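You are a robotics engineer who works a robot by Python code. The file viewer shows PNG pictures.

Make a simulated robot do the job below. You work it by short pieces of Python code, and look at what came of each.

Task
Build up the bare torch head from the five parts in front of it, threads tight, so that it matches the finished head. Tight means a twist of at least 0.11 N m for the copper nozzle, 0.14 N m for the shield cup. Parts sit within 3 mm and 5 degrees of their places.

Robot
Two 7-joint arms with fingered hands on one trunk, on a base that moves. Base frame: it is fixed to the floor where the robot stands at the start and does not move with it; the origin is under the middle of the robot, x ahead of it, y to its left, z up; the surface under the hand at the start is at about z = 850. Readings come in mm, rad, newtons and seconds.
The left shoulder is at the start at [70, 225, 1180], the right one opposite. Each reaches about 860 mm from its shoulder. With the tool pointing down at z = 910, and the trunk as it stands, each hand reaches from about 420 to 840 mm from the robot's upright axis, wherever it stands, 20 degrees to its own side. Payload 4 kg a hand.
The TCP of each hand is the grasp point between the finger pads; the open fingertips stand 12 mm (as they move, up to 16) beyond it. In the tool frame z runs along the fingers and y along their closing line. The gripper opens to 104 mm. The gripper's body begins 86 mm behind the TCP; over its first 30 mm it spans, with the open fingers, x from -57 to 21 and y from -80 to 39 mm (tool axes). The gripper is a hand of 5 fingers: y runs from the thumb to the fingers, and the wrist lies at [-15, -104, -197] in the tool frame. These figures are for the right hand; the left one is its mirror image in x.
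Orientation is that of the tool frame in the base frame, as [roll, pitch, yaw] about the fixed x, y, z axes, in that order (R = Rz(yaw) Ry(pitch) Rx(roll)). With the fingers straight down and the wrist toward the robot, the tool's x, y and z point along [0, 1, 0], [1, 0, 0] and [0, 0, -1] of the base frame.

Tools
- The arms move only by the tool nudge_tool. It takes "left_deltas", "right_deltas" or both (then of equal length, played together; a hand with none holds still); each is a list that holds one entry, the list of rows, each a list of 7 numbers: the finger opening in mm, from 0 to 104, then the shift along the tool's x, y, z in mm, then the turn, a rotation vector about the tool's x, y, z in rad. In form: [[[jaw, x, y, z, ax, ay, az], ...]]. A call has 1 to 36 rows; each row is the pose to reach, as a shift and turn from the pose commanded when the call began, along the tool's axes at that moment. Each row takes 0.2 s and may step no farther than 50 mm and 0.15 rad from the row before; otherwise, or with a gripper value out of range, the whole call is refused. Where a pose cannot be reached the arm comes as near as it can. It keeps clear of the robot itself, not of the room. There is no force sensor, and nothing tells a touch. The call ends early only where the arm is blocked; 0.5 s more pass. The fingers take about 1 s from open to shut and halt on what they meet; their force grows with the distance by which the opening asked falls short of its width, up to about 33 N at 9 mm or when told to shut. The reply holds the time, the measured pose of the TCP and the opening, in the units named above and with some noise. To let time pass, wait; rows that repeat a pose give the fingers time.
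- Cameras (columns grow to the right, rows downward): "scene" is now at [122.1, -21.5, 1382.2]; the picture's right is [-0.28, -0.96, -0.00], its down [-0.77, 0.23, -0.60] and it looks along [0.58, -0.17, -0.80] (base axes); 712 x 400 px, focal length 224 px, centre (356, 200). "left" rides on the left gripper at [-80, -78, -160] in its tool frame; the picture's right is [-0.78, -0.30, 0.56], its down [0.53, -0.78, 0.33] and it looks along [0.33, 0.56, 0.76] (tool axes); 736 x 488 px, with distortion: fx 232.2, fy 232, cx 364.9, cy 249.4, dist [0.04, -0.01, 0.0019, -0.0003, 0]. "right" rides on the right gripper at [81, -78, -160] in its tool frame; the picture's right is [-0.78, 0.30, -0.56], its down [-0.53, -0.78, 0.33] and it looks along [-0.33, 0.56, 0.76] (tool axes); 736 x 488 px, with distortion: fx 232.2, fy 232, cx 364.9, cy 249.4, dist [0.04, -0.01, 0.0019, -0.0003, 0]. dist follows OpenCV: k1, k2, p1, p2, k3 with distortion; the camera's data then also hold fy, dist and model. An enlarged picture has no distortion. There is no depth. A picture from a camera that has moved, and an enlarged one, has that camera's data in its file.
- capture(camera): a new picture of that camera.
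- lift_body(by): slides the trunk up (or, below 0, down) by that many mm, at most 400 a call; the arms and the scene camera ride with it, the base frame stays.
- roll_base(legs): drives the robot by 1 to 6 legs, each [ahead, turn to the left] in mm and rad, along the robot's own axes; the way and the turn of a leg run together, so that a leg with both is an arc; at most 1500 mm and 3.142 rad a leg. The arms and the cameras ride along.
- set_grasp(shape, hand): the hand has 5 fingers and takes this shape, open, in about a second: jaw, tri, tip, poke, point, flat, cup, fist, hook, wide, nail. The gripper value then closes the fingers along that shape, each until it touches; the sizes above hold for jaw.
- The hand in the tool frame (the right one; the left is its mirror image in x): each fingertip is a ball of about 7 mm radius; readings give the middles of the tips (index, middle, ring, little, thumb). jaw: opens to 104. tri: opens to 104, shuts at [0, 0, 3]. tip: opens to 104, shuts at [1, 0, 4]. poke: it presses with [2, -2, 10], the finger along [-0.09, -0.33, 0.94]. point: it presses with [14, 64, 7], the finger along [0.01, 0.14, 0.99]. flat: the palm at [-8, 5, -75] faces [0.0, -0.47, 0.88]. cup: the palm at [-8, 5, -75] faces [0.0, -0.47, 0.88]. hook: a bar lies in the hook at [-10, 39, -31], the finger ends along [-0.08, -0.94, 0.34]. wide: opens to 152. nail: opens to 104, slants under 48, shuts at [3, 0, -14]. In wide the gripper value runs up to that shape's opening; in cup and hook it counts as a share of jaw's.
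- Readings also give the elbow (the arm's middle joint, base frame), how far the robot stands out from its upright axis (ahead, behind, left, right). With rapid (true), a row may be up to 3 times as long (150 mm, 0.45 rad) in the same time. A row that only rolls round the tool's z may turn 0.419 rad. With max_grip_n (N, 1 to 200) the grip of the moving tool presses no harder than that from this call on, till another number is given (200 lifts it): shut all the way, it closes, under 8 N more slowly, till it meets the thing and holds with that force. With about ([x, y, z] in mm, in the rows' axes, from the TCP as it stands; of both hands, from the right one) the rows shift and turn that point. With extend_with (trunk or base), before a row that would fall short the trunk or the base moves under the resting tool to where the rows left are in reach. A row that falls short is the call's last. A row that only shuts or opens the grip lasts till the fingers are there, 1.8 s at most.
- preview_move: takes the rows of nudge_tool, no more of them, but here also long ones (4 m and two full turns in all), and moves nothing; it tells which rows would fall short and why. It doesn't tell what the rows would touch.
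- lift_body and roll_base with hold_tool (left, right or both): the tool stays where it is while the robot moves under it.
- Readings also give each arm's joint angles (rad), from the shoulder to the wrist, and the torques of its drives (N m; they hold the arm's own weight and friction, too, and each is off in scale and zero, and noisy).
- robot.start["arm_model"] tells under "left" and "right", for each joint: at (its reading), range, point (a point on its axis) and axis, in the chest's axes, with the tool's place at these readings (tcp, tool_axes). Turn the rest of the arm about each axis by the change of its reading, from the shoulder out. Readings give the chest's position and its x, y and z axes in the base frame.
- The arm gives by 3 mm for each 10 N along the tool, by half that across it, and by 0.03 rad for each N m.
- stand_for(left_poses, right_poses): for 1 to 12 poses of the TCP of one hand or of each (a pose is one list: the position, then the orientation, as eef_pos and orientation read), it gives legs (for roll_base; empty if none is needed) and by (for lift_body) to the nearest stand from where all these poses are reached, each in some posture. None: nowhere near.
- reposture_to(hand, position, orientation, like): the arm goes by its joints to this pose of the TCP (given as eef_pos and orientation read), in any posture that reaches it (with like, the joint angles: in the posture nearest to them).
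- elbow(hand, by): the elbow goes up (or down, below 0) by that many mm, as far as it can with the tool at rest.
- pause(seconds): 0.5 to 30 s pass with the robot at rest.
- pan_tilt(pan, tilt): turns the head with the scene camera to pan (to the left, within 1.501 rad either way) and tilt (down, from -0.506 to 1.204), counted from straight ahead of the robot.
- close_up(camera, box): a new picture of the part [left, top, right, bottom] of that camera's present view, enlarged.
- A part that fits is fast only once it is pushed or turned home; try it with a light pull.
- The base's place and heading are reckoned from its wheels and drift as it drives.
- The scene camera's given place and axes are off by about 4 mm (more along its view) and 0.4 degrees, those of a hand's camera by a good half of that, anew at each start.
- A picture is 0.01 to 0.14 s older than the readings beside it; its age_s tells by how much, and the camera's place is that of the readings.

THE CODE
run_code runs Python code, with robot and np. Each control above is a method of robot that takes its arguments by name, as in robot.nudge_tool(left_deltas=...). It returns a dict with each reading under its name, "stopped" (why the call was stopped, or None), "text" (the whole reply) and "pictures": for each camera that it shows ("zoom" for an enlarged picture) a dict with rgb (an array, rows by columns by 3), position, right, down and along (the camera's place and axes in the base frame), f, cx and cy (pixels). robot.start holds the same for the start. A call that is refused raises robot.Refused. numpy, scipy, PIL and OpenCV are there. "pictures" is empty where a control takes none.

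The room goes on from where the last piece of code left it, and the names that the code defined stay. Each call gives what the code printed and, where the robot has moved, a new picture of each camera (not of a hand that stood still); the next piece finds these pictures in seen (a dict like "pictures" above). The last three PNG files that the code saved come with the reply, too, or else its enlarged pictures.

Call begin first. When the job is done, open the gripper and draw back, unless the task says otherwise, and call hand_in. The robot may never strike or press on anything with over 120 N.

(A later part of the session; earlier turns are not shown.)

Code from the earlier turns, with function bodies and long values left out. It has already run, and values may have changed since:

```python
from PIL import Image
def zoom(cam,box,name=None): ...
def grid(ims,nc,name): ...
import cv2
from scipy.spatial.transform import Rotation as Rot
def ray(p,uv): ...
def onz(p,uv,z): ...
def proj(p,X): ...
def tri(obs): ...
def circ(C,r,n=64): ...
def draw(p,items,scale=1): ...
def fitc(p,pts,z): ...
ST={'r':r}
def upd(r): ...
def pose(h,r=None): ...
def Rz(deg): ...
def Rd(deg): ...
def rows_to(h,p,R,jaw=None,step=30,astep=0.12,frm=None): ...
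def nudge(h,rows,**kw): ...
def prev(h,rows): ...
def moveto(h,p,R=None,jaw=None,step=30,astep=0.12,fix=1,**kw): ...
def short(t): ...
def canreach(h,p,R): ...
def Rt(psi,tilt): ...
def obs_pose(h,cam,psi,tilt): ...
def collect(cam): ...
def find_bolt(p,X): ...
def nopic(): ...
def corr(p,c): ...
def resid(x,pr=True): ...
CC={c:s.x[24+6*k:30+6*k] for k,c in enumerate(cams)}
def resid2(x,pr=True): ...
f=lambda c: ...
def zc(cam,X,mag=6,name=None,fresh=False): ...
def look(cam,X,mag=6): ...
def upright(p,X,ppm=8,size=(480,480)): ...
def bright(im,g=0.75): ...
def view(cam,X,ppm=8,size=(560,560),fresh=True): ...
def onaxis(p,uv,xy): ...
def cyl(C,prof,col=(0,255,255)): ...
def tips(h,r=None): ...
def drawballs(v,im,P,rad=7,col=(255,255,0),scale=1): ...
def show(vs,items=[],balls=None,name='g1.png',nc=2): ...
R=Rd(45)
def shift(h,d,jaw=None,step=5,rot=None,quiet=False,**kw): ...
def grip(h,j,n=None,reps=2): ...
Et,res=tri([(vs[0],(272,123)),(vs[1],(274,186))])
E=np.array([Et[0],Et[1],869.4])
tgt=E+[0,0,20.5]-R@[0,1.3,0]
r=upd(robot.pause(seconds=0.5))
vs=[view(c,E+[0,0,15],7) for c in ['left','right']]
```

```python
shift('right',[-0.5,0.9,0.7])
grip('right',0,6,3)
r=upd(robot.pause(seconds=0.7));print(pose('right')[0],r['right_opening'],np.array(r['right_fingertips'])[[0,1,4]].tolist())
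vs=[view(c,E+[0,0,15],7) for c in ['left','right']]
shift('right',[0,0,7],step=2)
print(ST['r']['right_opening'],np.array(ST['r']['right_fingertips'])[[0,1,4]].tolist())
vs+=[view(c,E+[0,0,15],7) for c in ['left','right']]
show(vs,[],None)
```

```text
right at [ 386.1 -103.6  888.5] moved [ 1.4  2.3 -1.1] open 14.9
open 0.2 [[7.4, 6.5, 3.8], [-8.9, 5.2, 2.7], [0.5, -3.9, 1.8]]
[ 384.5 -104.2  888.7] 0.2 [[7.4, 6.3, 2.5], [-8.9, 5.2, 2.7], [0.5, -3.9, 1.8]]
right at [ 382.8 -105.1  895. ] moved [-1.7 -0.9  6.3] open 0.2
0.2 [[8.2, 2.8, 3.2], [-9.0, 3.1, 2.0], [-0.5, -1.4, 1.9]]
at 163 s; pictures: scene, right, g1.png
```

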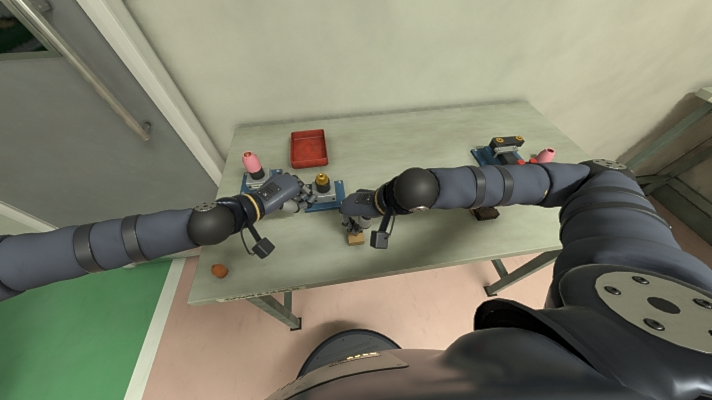

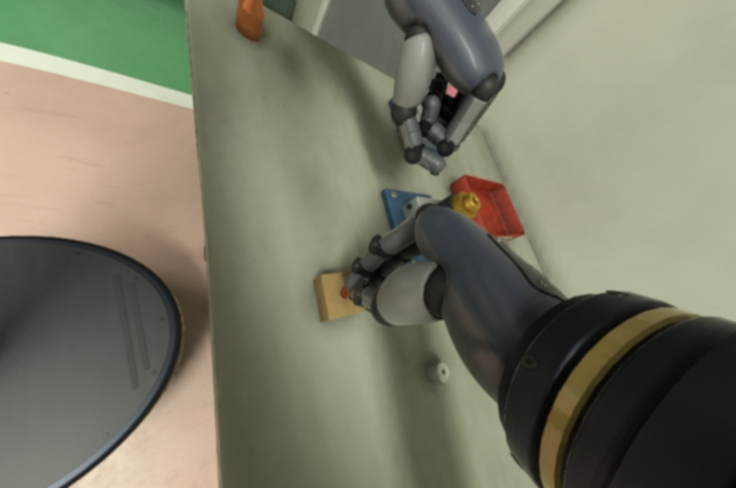

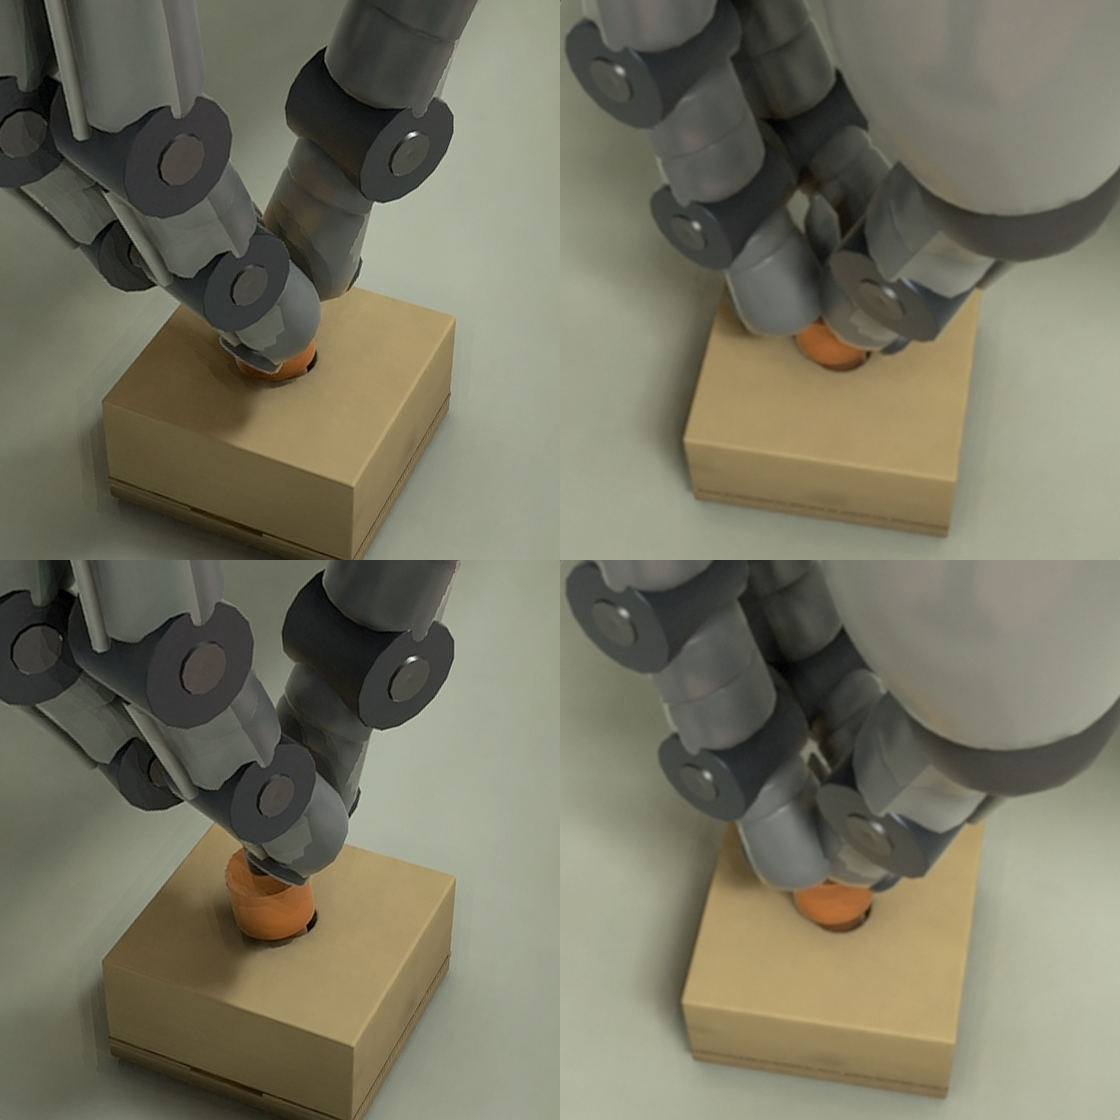

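```python
grip('right',12,reps=2);grip('right',24);robot.pause(seconds=0.5)
shift('right',[0,0,35],step=10)
vs=[view(c,E+[0,0,12],7) for c in ['left','right']]
upd(robot.set_grasp(shape='tip',hand='right'))
grip('right',16,reps=3);r=upd(robot.pause(seconds=0.7));print(np.array(r['right_fingertips']).tolist())
# repeatability of small moves
for d in [[0,0,0],[0,0,0],[1,0,0],[1,0,0],[-1,0,0],[-1,0,0],[0,0,-2],[0,0,-2],[0,0,2],[0,0,2]]:
    print(d,end=' ');shift('right',d)
vs+=[view(c,E+[0,0,30],7) for c in ['left','right']]
show(vs,cyl(E,[(0,5.8),(10,5.8),(30,0.5)]),'right')
```

```text
open 12.6 [[8.8, 13.0, 3.9], [-7.8, 12.3, 4.4], [-0.4, -14.4, 2.9]]
open 23.5 [[9.2, 19.5, 4.1], [-7.7, 18.9, 4.3], [-0.2, -19.7, 3.2]]
right at [ 384.1 -104.6  932.1] moved [-2.  -0.2 36.4] open 23.6
open 13.6 [[-0.2, 15.1, 4.1], [-9.5, -3.9, -46.8], [-0.3, -16.5, 2.8]]
[[-0.2, 15.1, 4.1], [-9.5, -3.9, -46.8], [-24.9, -7.1, -56.1], [-36.5, -7.7, -61.7], [-0.3, -16.5, 2.8]]
[0, 0, 0] right at [ 384.2 -104.6  931.8] moved [0. 0. 0.] open 14.4
[0, 0, 0] right at [ 384.2 -104.6  931.8] moved [0. 0. 0.] open 14.4
[1, 0, 0] right at [ 385.6 -104.6  931.2] moved [ 1.4  0.  -0.6] open 14.4
[1, 0, 0] right at [ 386.6 -104.7  932.1] moved [ 1.  -0.1  0.9] open 14.4
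[-1, 0, 0] right at [ 385.5 -104.8  930.8] moved [-1.1 -0.1 -1.3] open 14.4
[-1, 0, 0] right at [ 385.  -105.   932.1] moved [-0.5 -0.2  1.3] open 14.4
[0, 0, -2] right at [ 384.1 -106.6  928.8] moved [-0.9 -1.6 -3.3] open 14.4
[0, 0, -2] right at [ 383.9 -105.8  927.5] moved [-0.2  0.8 -1.3] open 14.4
[0, 0, 2] right at [ 385.4 -105.9  928.8] moved [ 1.5 -0.1  1.3] open 14.4
[0, 0, 2] right at [ 384.5 -105.   931.6] moved [-0.9  0.9  2.8] open 14.4
at 176 s; pictures: scene, right, g1.png
```

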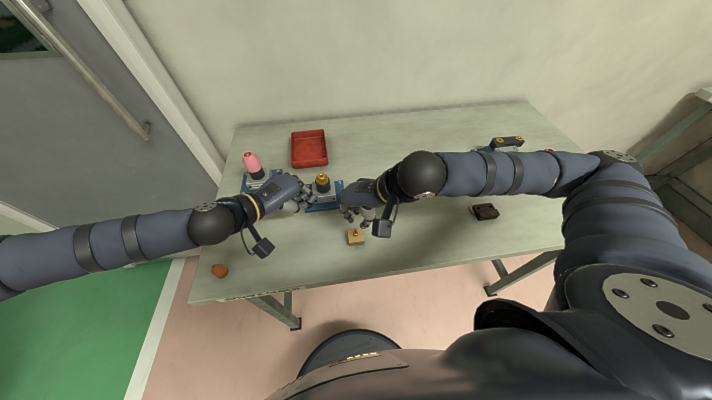

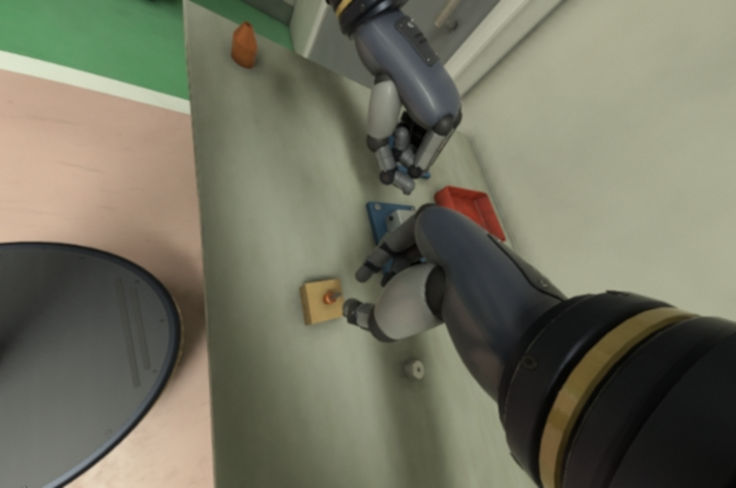

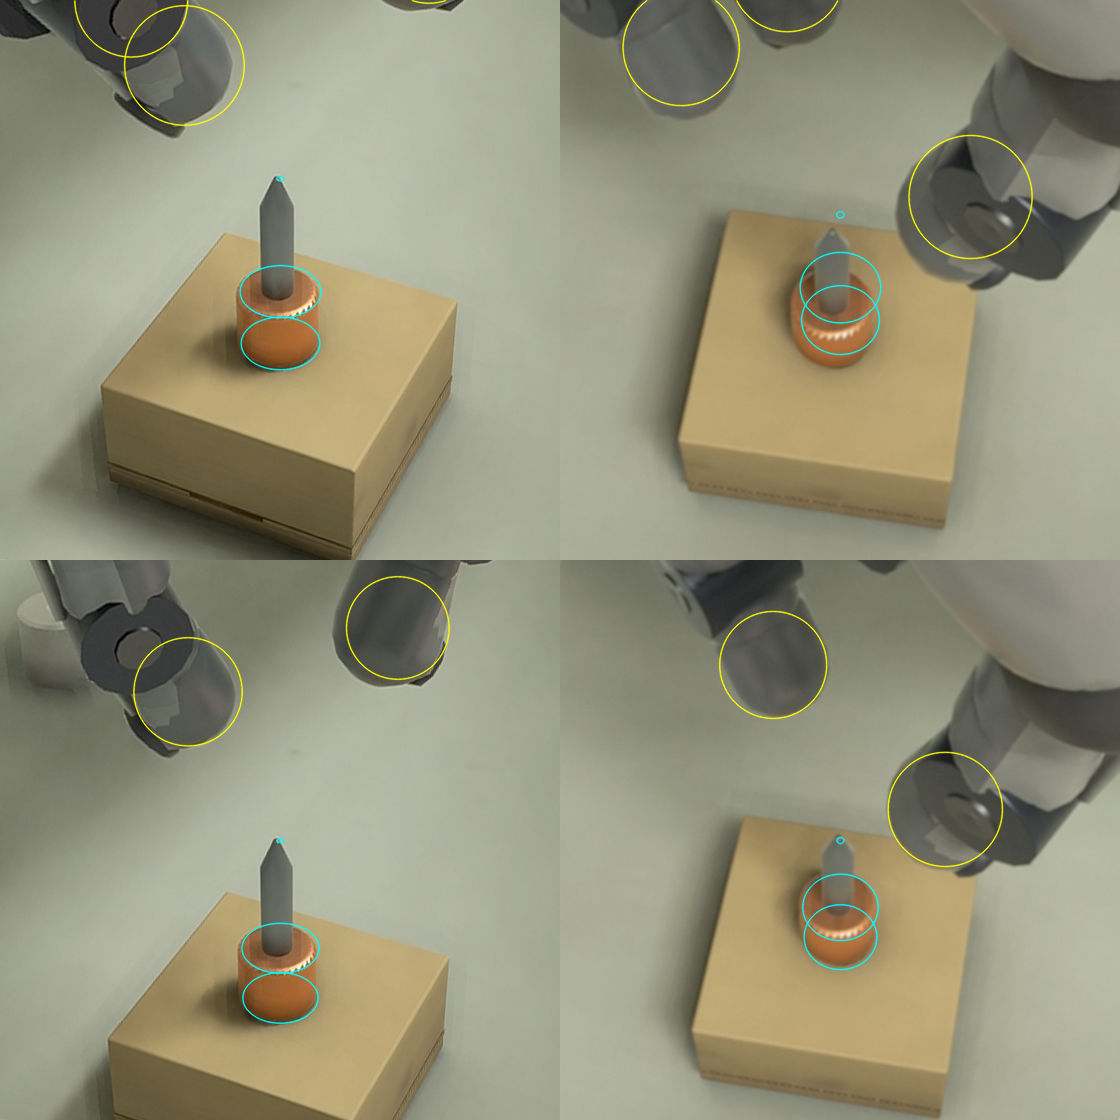

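```python
def track(v0,v1,box):
    x0,y0,x1,y1=box
    g=lambda v: cv2.cvtColor(v['rgb'],cv2.COLOR_RGB2GRAY).astype(np.float32)
    m=cv2.matchTemplate(g(v1),g(v0)[y0:y1,x0:x1],cv2.TM_CCOEFF_NORMED)
    _,mx,_,(x,y)=cv2.minMaxLoc(m)
    sx=sy=0
    if 0<x<m.shape[1]-1 and 0<y<m.shape[0]-1:
        sx=0.5*(m[y,x-1]-m[y,x+1])/(m[y,x-1]-2*m[y,x]+m[y,x+1]); sy=0.5*(m[y-1,x]-m[y+1,x])/(m[y-1,x]-2*m[y,x]+m[y+1,x])
    return np.array([x+sx-x0,y+sy-y0]),mx
X=E+[0,0,55]
v0=view('left',X,7); rt=v0['right']; print(rt,v0['down'])
Image.fromarray(v0['rgb']).save('g1.png')
VV=[];cum=np.zeros(3);p00=pose('right')[0]
for d in [[1,0,0],[1,0,0],[-1,0,0],[-1,0,0],[0,0,-2],[0,0,-2],[0,0,2],[0,0,2],[0.5,0,0],[0.5,0,0],[-1,0,0]]:
    shift('right',d,quiet=True);cum+=d
    v=view('left',X,7);VV.append((cum.copy(),pose('right')[0]-p00,v))
```

```text
[-0.95 -0.3   0.  ] [-0.15  0.49 -0.86]
at 182 s; pictures: scene, g1.png
```

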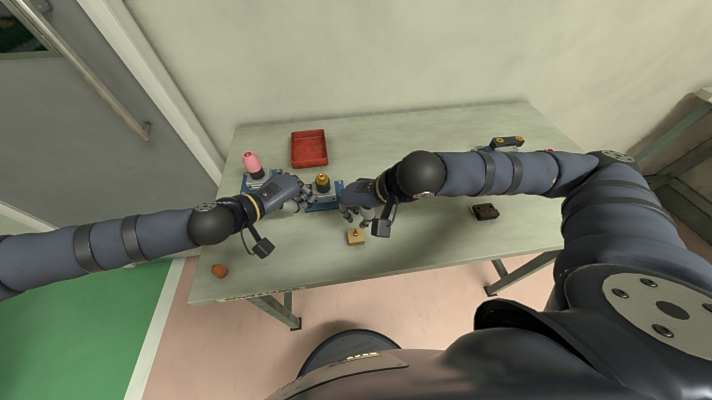

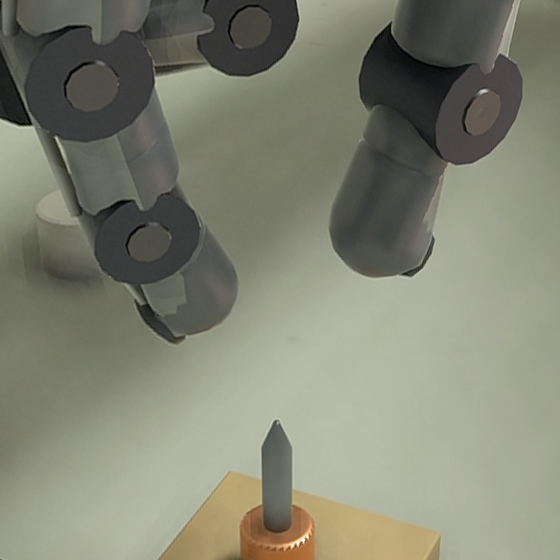

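```python
A=np.array([v0['right'],v0['down']])
for cum,meas,v in VV:
    t,m=track(v0,v,(330,160,450,290)); b,_=track(v0,v,(230,410,330,540))
    print('cmd',A@cum,'read',A@meas,'seen',(t-b)/7,'static',b/7)
```

```text
cmd [-0.95 -0.15] read [-1.34  0.05] seen [-0.86 -0.12] static [ 0.   -0.02]
cmd [-1.91 -0.31] read [-2.8  -0.39] seen [-2.44  0.  ] static [-0.05  0.02]
cmd [-0.95 -0.15] read [-1.38 -0.23] seen [-1.24  0.2 ] static [-0.04  0.  ]
cmd [0. 0.] read [-0.11  0.35] seen [0.03 0.31] static [0.02 0.  ]
cmd [0.   1.72] read [0.07 1.17] seen [-0.15  1.72] static [-0.   -0.02]
cmd [0.   3.44] read [-0.56  3.41] seen [-0.82  3.18] static [0. 0.]
cmd [0.   1.72] read [-0.56  2.64] seen [-0.2   2.25] static [ 0.03 -0.02]
cmd [0. 0.] read [-0.29  1.42] seen [-0.27  0.32] static [0.03 0.  ]
cmd [-0.48 -0.08] read [-0.29  1.42] seen [-0.21  0.34] static [ 0.03 -0.02]
cmd [-0.95 -0.15] read [-1.58  0.  ] seen [-1.75  0.21] static [ 0.03 -0.04]
cmd [0. 0.] read [-1.35 -0.19] seen [-1.14  0.44] static [ 0.01 -0.03]
at 182 s; pictures: none, as the robot has not moved
```

```python
tgt=E+[0,0,21]-R@[0.2,-0.3,0]
moveto('right',tgt,R,step=5,fix=0)
r=upd(robot.pause(seconds=0.5));print(pose('right')[0],np.array(r['right_fingertips'])[[0,1,4]].tolist())
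vs=[view(c,E+[0,0,15],9) for c in ['left','right']]
show(vs,cyl(E,[(0,5.8),(10,5.8),(17.5,2.4),(30,0.5)]),'right')
```

```text
right at [ 386.  -105.3  889.7] err [-0.01 -1.78 -0.7 ] rot err [-0.02  0.11  0.05] open 14.4
[ 385.8 -105.2  889.7] [[-0.2, 15.1, 4.1], [-9.5, -3.9, -46.8], [-0.3, -16.5, 2.8]]
at 184 s; pictures: scene, right, g1.png
```

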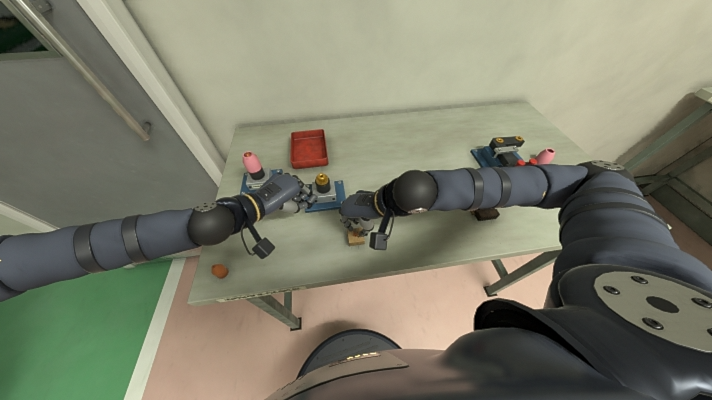

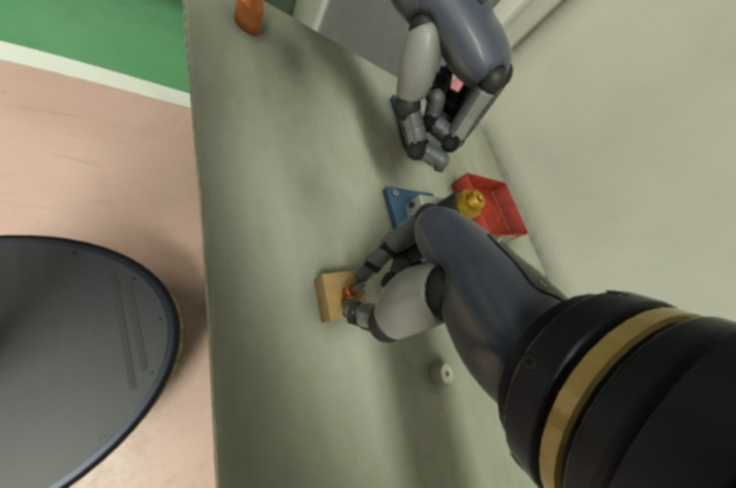

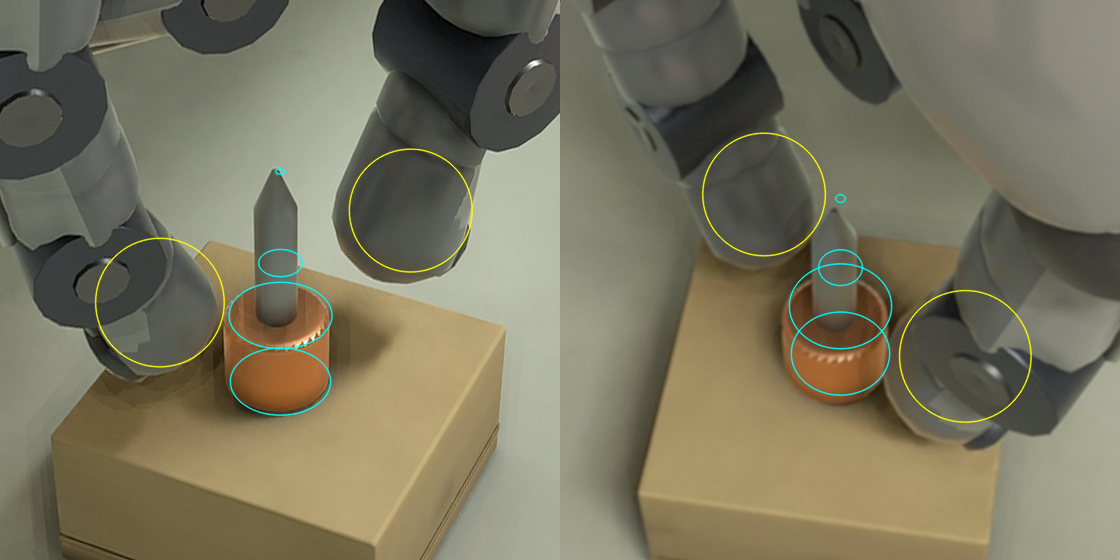

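```python
bi,r1=tri([(vs[0],(153,306)),(vs[1],(202,207))]);bt,r2=tri([(vs[0],(402,215)),(vs[1],(397,372))]);pt,r3=tri([(vs[0],(276,171)),(vs[1],(274,211))])
print(bi,r1,bt,r2,pt,r3)
mid=(bi+bt)/2; d=pt-mid; print(d,R.T@d)
```

```text
[396.77 -94.6  884.24] [0.83, 0.83] [ 374.34 -116.57  885.66] [1.07, 1.07] [ 385.34 -103.16  898.99] [0.87, 0.87]
[-0.22  2.43 14.03] [  1.87   1.56 -14.03]
at 184 s; pictures: none, as the robot has not moved
```

```python
shift('right',[-0.2,2.3,1.5]);robot.pause(seconds=0.5)
vs=[view(c,E+[0,0,15],9) for c in ['left','right']]
show(vs,[],None)
```

```text
right at [ 384.8 -103.4  892.2] moved [-1.   1.8  2.5] open 14.4
at 186 s; pictures: scene, g1.png
```

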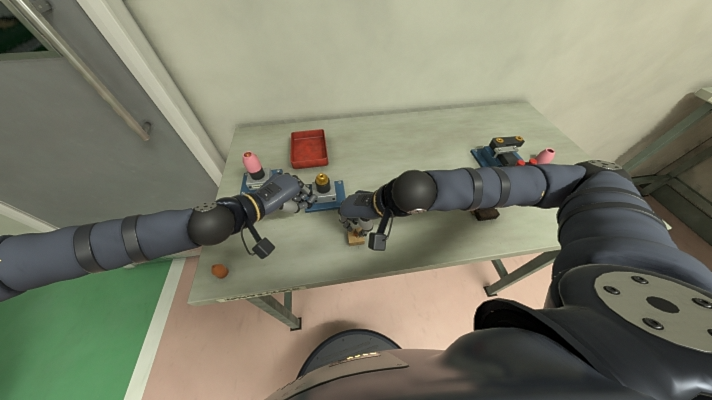

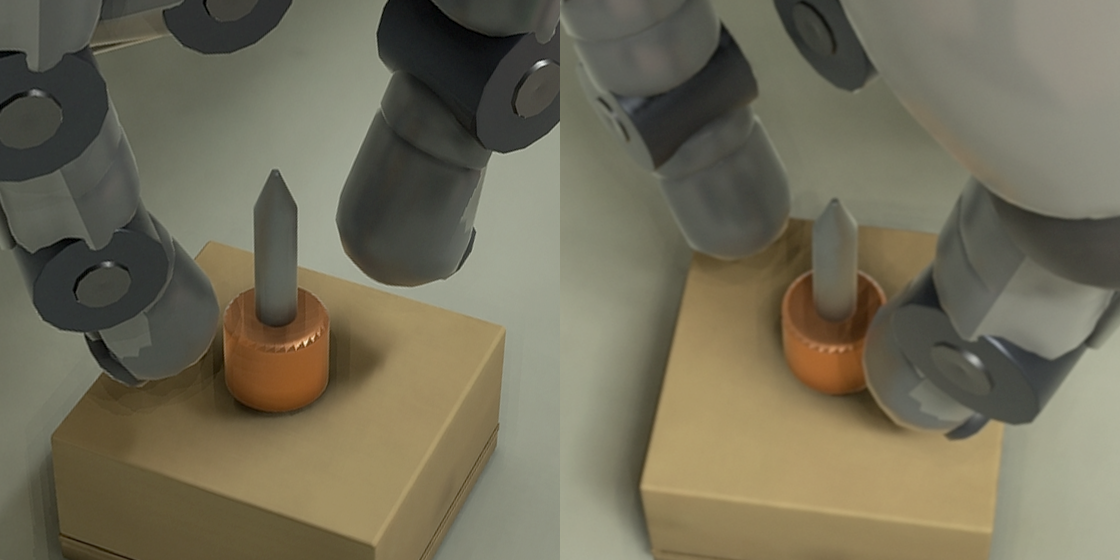

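```python
def st(h):
    r=ST['r'];print(h,pose(h)[0],'open',r[h+'_opening'],np.array(r[h+'_fingertips'])[[0,1,4]].tolist())
grip('right',0,6,3)
upd(robot.pause(seconds=0.7));st('right')
vs=[view(c,E+[0,0,15],7) for c in ['left','right']]
shift('right',[0,0,6],step=2);st('right')
vs+=[view(c,E+[0,0,15],7) for c in ['left','right']]
show(vs,[],None)
```

```text
open 0.0 [[1.2, 4.4, 3.7], [-8.2, -3.7, -53.6], [0.0, -8.5, 2.9]]
right [ 384.7 -103.3  892.1] open 0.0 [[1.8, 6.0, 5.3], [-7.5, -3.9, -53.9], [0.0, -8.5, 2.9]]
right at [ 385.5 -100.9  896.8] moved [0.8 2.4 4.7] open 0.0
right [ 385.5 -100.9  896.8] open 0.0 [[1.8, 6.0, 5.3], [-7.5, -3.9, -53.9], [0.0, -8.5, 2.9]]
at 189 s; pictures: scene, right, g1.png
```

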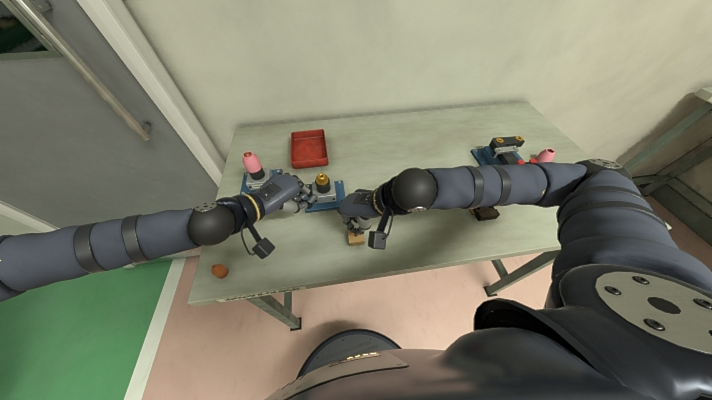

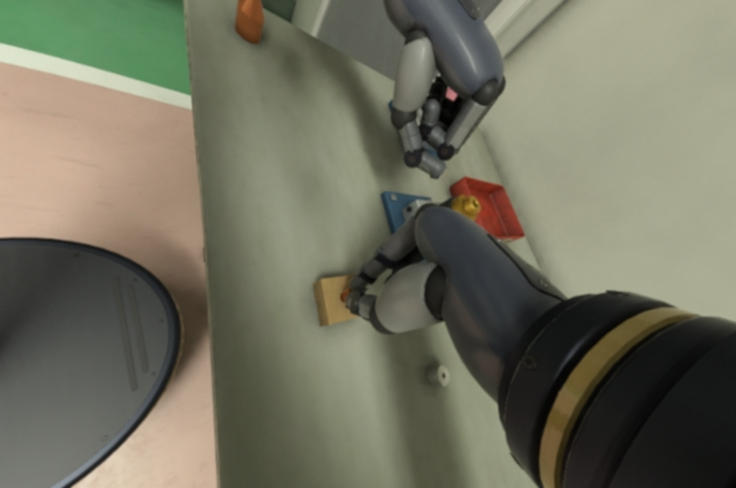

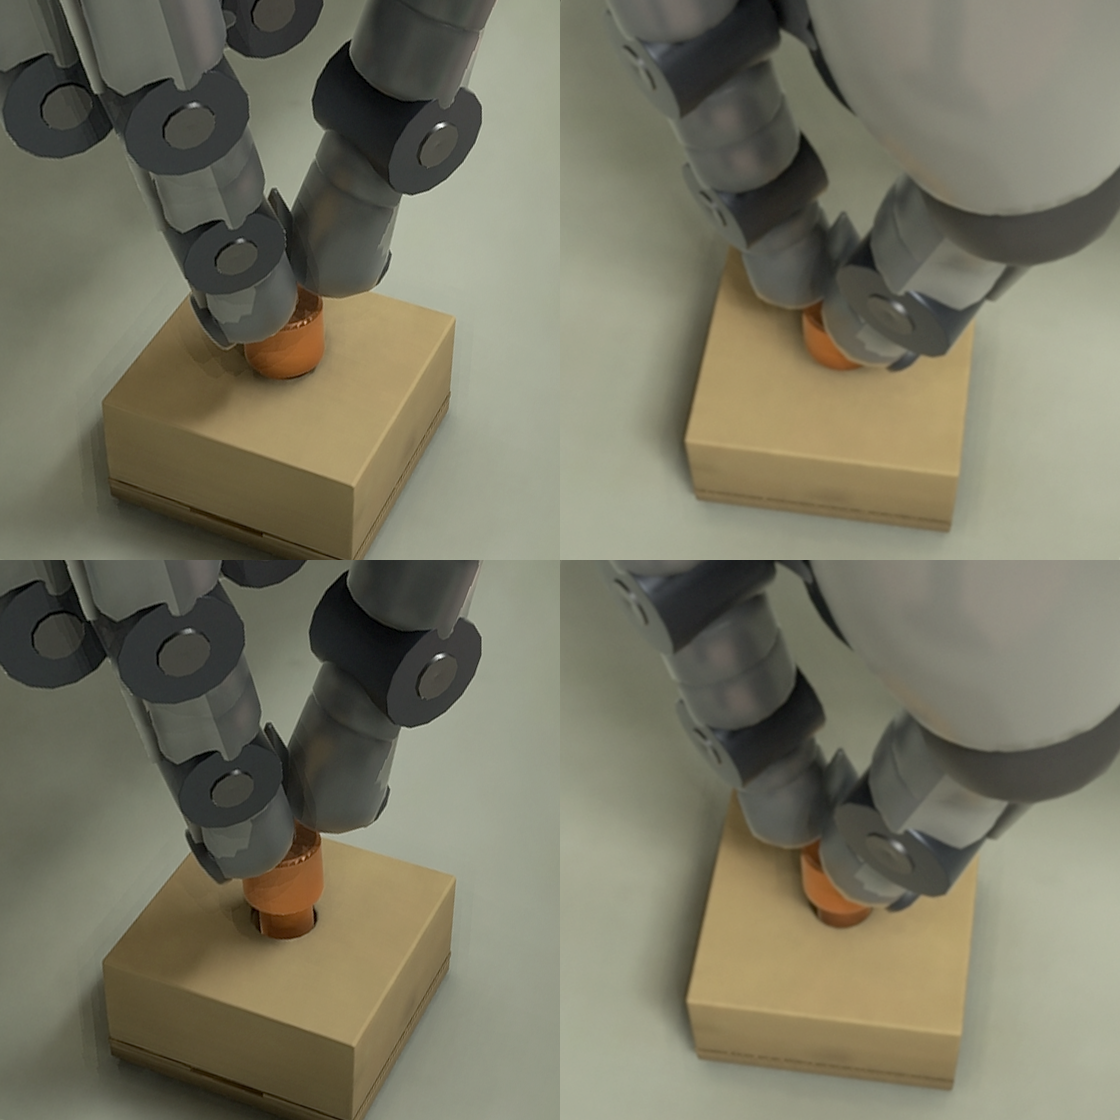

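```python
shift('right',[0,0,14],step=2,quiet=True);shift('right',[0,0,25],step=5);st('right')
X=pose('right')[0]+[0,0,-18]
vs=[view(c,X,10) for c in ['left','right','scene']]
show(vs,[],None,nc=3)
```

```text
right at [ 385.  -102.5  936.5] moved [ 0.3 -0.2 25.4] open 0.0
right [ 385.  -102.5  936.5] open 0.0 [[1.8, 6.0, 5.3], [-8.2, -4.4, -52.8], [1.3, -9.7, 3.0]]
at 192 s; pictures: scene, right, g1.png
```

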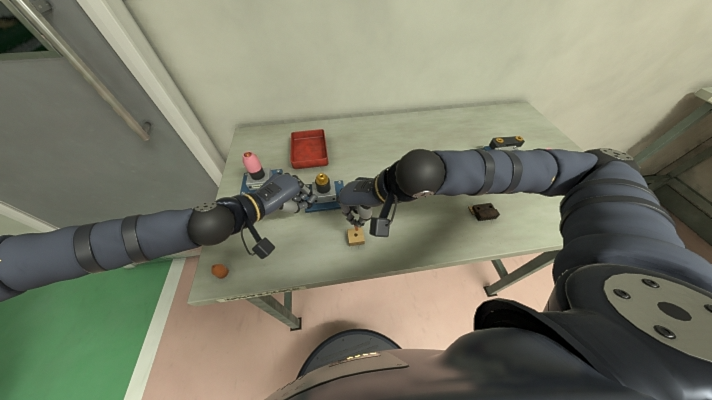

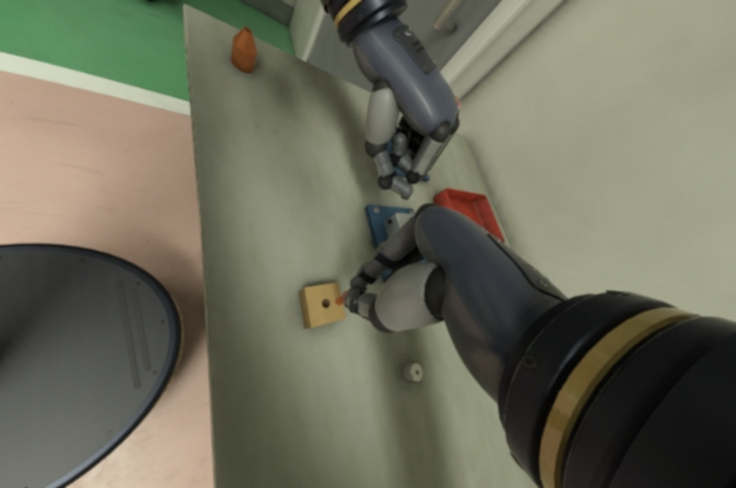

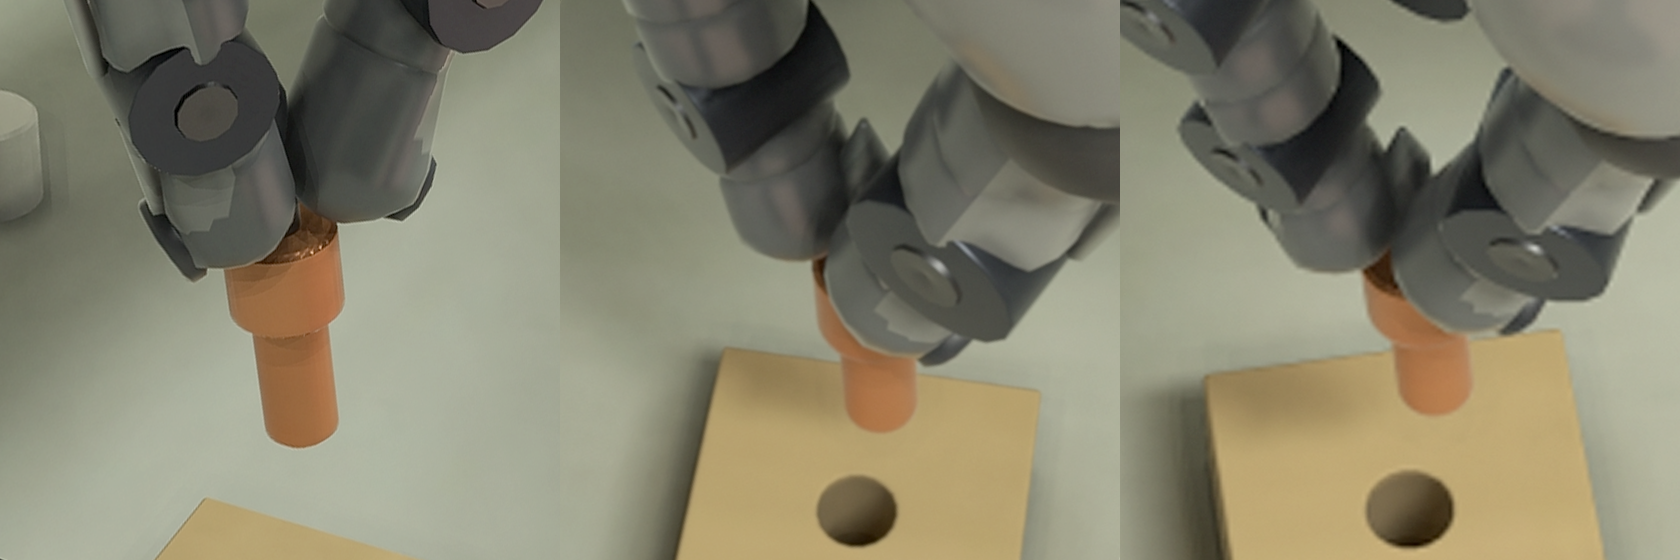

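```python
def axis_from(lines):
    N=[]
    for v,a,b in lines:
        n=np.cross(ray(v,a)[1],ray(v,b)[1]);N.append(n/np.linalg.norm(n))
    u,s_,vt=np.linalg.svd(np.array(N));d=vt[-1]
    return d*np.sign(d[2])
ax=axis_from([(vs[0],(283,265),(301,426)),(vs[1],(303,121),(321,402)),(vs[2],(281,129),(315,383))])
bot,res=tri([(vs[0],(301,426)),(vs[1],(321,402)),(vs[2],(315,383))]);print(ax,bot,res,np.degrees(np.arccos(ax[2])))
p,Rr=pose('right'); EL=dict(ax=Rr.T@ax,bot=Rr.T@(bot-p));print(EL)
def align(a,b=[0,0,1.]):
    c=np.cross(a,b);s_=np.linalg.norm(c)
    return Rot.from_rotvec(c/s_*np.arctan2(s_,np.dot(a,b))).as_matrix() if s_>1e-9 else np.eye(3)
HD=np.array([542.5,-55,943.5])
moveto('left',[470,40,1010],Rt(-40,35),fix=0)
p,Rl=obs_pose('left',[400,70,1040],-10,45);print(p,canreach('left',p,Rl))
p,Rl=obs_pose('left',[390,60,1030],-8,45);print(p,canreach('left',p,Rl))
```

```text
[0.08 0.06 1.  ] [ 383.69 -106.52  897.55] [0.36, 0.77, 0.63] 5.645913942748341
{'ax': array([-0.02,  0.1 , -1.  ]), 'bot': array([-1.95, -3.71, 38.96])}
left at [ 470.5   39.8 1008.3] err [ 0.5 -0.2 -1.7] rot err [0.05 0.06 0.13] open 0.0
[579.63 119.56 982.02] every row is in reach
[567.79 115.8  972.02] every row is in reach
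at 194 s; pictures: scene, left
```

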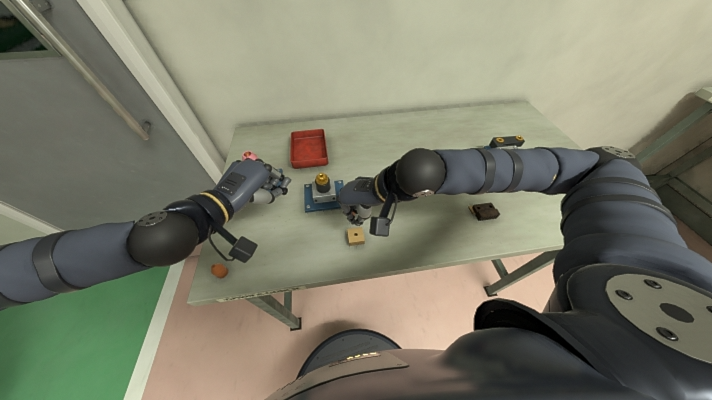

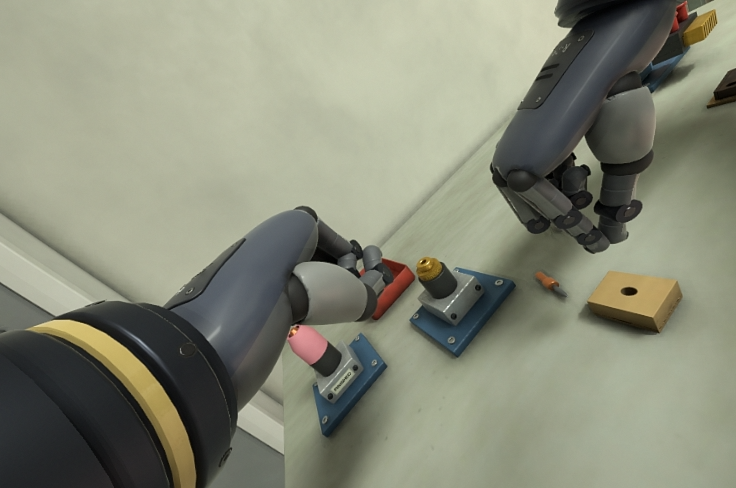

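```python
st('right')
grip('right',30)
shift('right',[0,0,40],step=10)
upd(robot.pause(seconds=2))
p0=corr(upd(robot.capture(camera='left'))['pictures']['left'],CC['left'])
X=onz(p0,(548,282),856);print(X)
vs=[view(c,X,7) for c in ['left','right','scene']]
show(vs,[],None,nc=3)
```

```text
right [ 384.9 -102.3  936.8] open 0.0 [[1.2, 4.1, 3.6], [-8.2, -4.4, -52.8], [0.2, -8.3, 1.7]]
open 29.8 [[0.0, 22.1, 3.9], [-8.1, -4.4, -47.2], [0.1, -22.7, 3.1]]
right at [ 384.2 -100.5  975.5] moved [-1.   1.9 38.9] open 29.8
[ 452.02 -115.65  856.  ]
at 201 s; pictures: scene, right, g1.png
```

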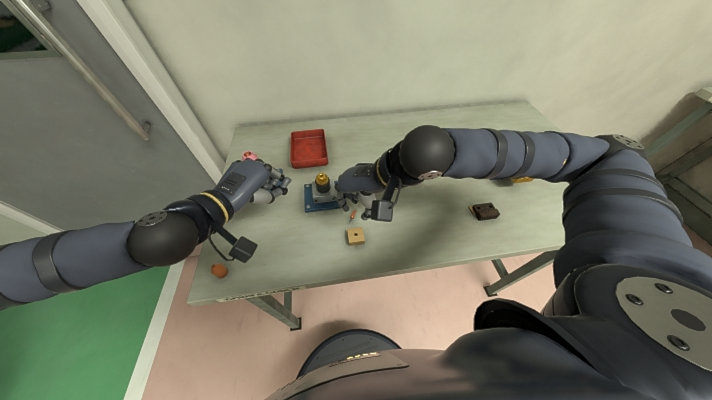

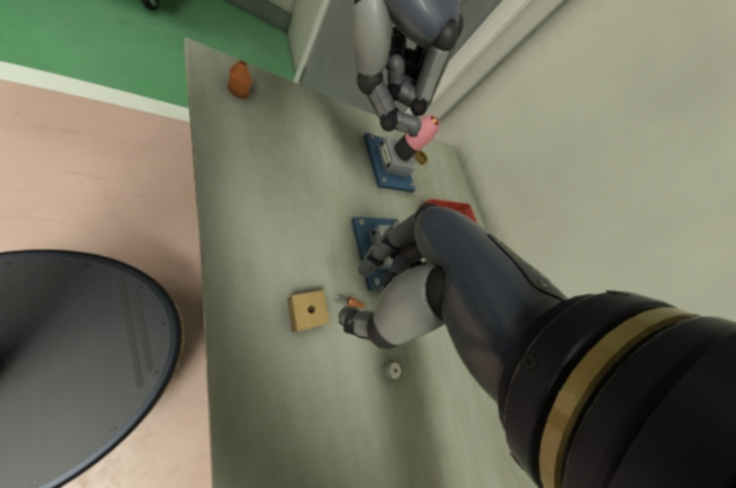

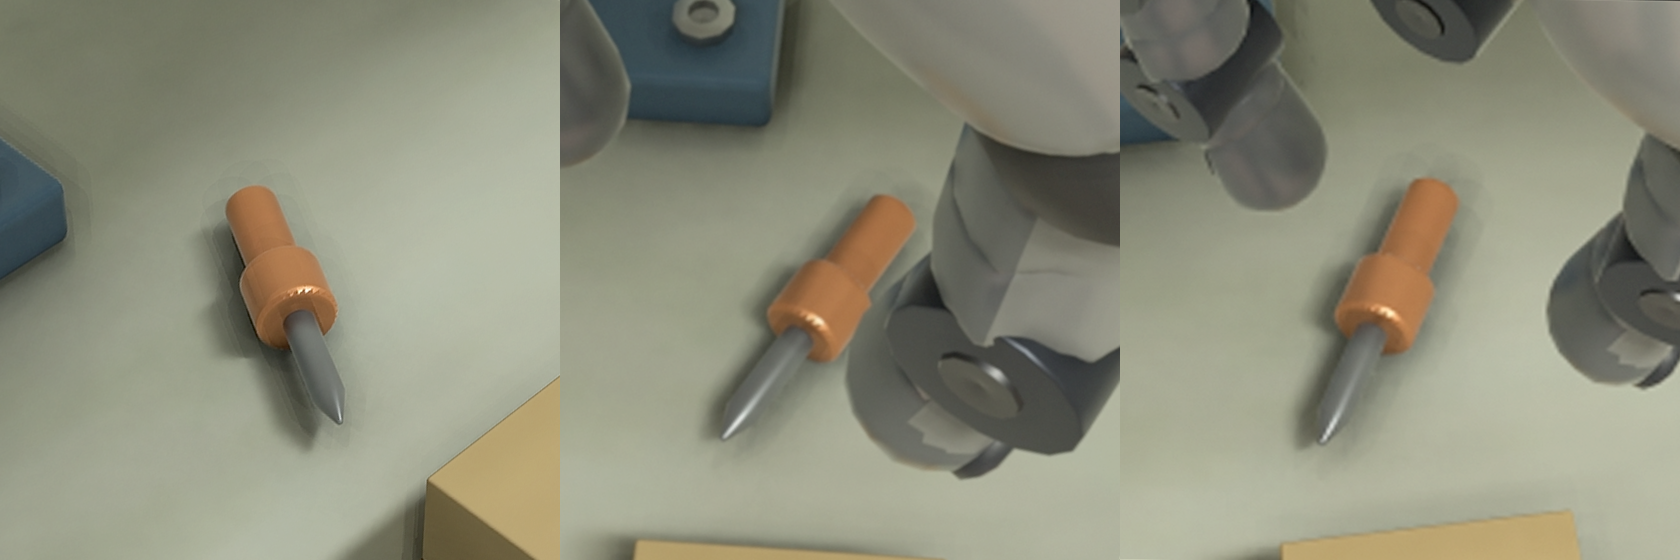

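```python
tp,r1=tri([(vs[0],(340,422)),(vs[1],(163,437)),(vs[2],(203,443))]);cf,r2=tri([(vs[0],(299,320)),(vs[1],(240,337)),(vs[2],(249,332))])
print(tp,r1,cf,r2)
for v,a,b in [(vs[0],(340,422),(250,203)),(vs[1],(163,437),(333,213)),(vs[2],(203,443),(316,197))]:
    A_,B_=onz(v,a,855.8),onz(v,b,855.8);print(A_,B_,np.degrees(np.arctan2(*(B_-A_)[[1,0]])),np.linalg.norm(A_-B_))
upd(robot.set_grasp(shape='nail',hand='right'))
grip('right',22,reps=3);upd(robot.pause(seconds=0.7));st('right')
moveto('right',[452,-116,900],Rd(58),fix=0,step=15)
X=pose('right')[0]+[0,0,10]
vs=[view(c,X,5) for c in ['left','right','scene']]
show(vs,[],'right',nc=3)
```

```text
[427.73 -97.96 857.11] [0.5, 0.75, 0.26] [ 443.08 -109.11  857.8 ] [0.73, 1.18, 0.55]
[428.98 -99.13 855.8 ] [ 465.62 -125.96  855.8 ] -36.220218296772224 45.4082935604388
[427.6  -97.95 855.8 ] [ 463.27 -124.15  855.8 ] -36.29276940337656 44.256098507213366
[428.79 -98.14 855.8 ] [ 464.61 -124.51  855.8 ] -36.36933189455126 44.47859936754091
open 21.7 [[3.3, 18.1, -13.2], [-8.1, -4.4, -47.2], [1.4, -19.1, -15.5]]
right [ 384.8 -102.3  975. ] open 21.7 [[3.3, 18.1, -13.2], [-8.1, -4.4, -47.2], [1.4, -19.1, -15.5]]
right at [ 453.  -114.6  900. ] err [1.  1.4 0. ] rot err [ 0.15  0.18 -0.18] open 21.7
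at 207 s; pictures: scene, right, g1.png
```

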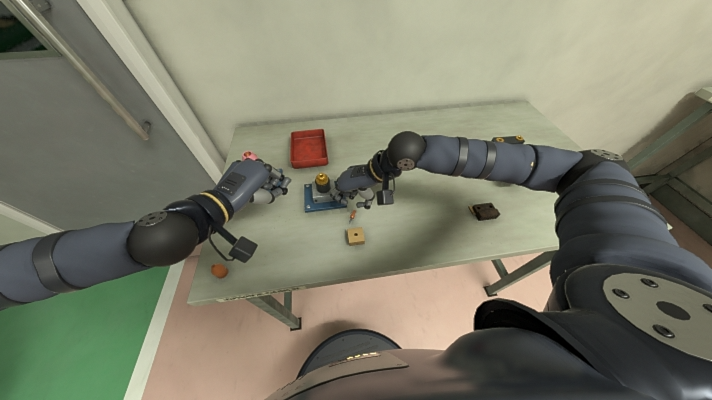

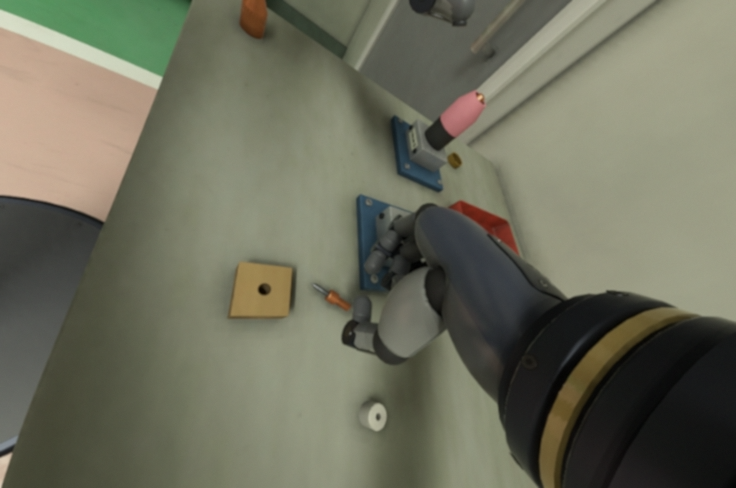

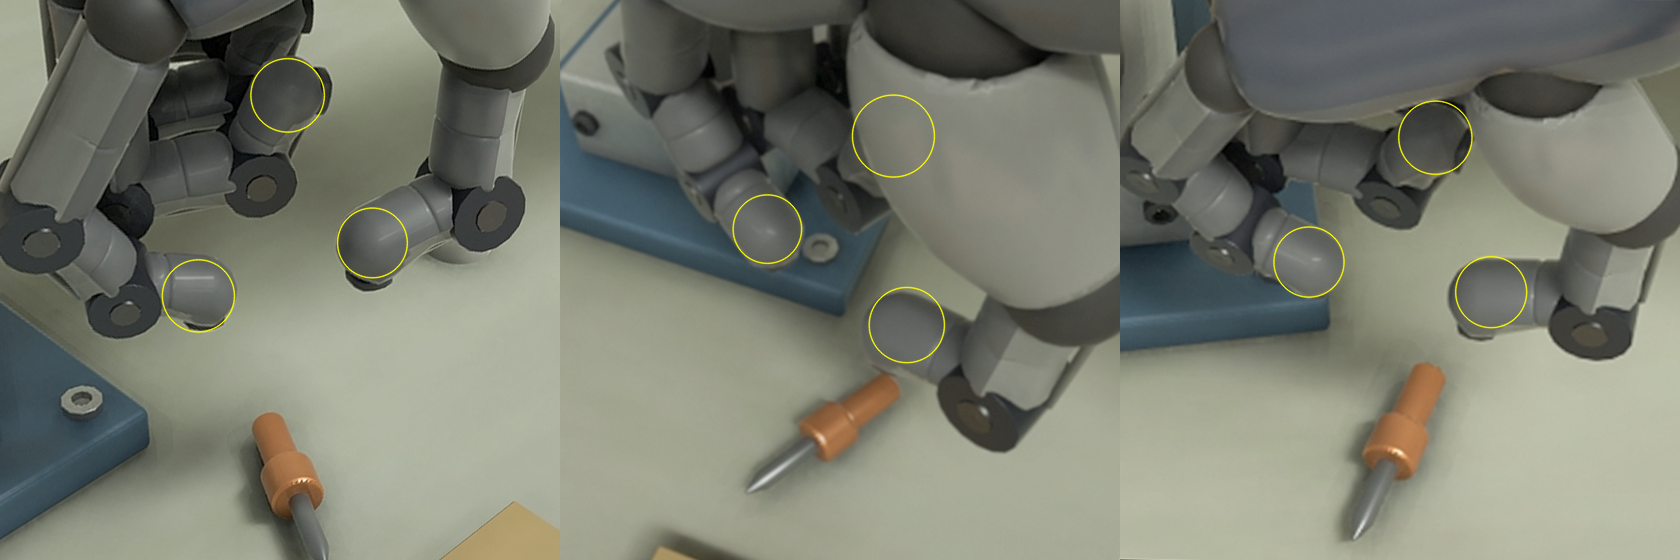

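```python
AM=robot.start['arm_model']
def fk(h,q):
    m=AM[h]; T=np.eye(4); P=[];A=[]
    for i in range(7):
        p=np.array(m['point'][i]);a=np.array(m['axis'][i]);a=a/np.linalg.norm(a)
        P.append(T[:3,:3]@p+T[:3,3]);A.append(T[:3,:3]@a)
        Ri=Rot.from_rotvec(a*(q[i]-m['at'][i])).as_matrix();Ti=np.eye(4);Ti[:3,:3]=Ri;Ti[:3,3]=p-Ri@p;T=T@Ti
    tcp=T[:3,:3]@m['tcp']+T[:3,3]
    J=np.array([np.r_[np.cross(a,(tcp-p)/1000),a] for p,a in zip(P,A)]).T
    return tcp,T[:3,:3]@np.array(m['tool_axes']).T,J,np.array(P)
SIG=np.array([.3,.3,.25,.25,.05,.04,.04])
def force(h,r,r0):
    J=fk(h,r[h+'_joint angles'])[2]; dt=np.array(r[h+'_joint torques'])-np.array(r0[h+'_joint torques'])
    return -np.linalg.lstsq(J[:3].T/SIG[:,None],dt/SIG,rcond=None)[0]   # force on the hand
R=Rd(53.7); COL=np.array([448.2,-112.9,855.8])
tgt=np.r_[COL[:2],853]-R@[2.6,-0.5,0]
moveto('right',tgt+[0,0,15],R,fix=0,step=10)
moveto('right',tgt,R,fix=0,step=5)
upd(robot.pause(seconds=0.5));st('right')
vs=[view(c,COL+[0,0,3],7) for c in ['left','right','scene']]
show(vs,[],'right',nc=3)
```

```text
right at [ 451.2 -114.9  870.4] err [ 0.61 -0.86  2.4 ] rot err [-0.07  0.05 -0.  ] open 21.7
right at [ 449.9 -114.6  853.1] err [-0.69 -0.56  0.1 ] rot err [-0.07  0.05 -0.  ] open 21.7
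right [ 449.9 -114.6  853.2] open 21.7 [[3.3, 18.1, -13.2], [-8.1, -4.4, -47.2], [1.4, -19.1, -15.5]]
at 210 s; pictures: scene, right, g1.png
```

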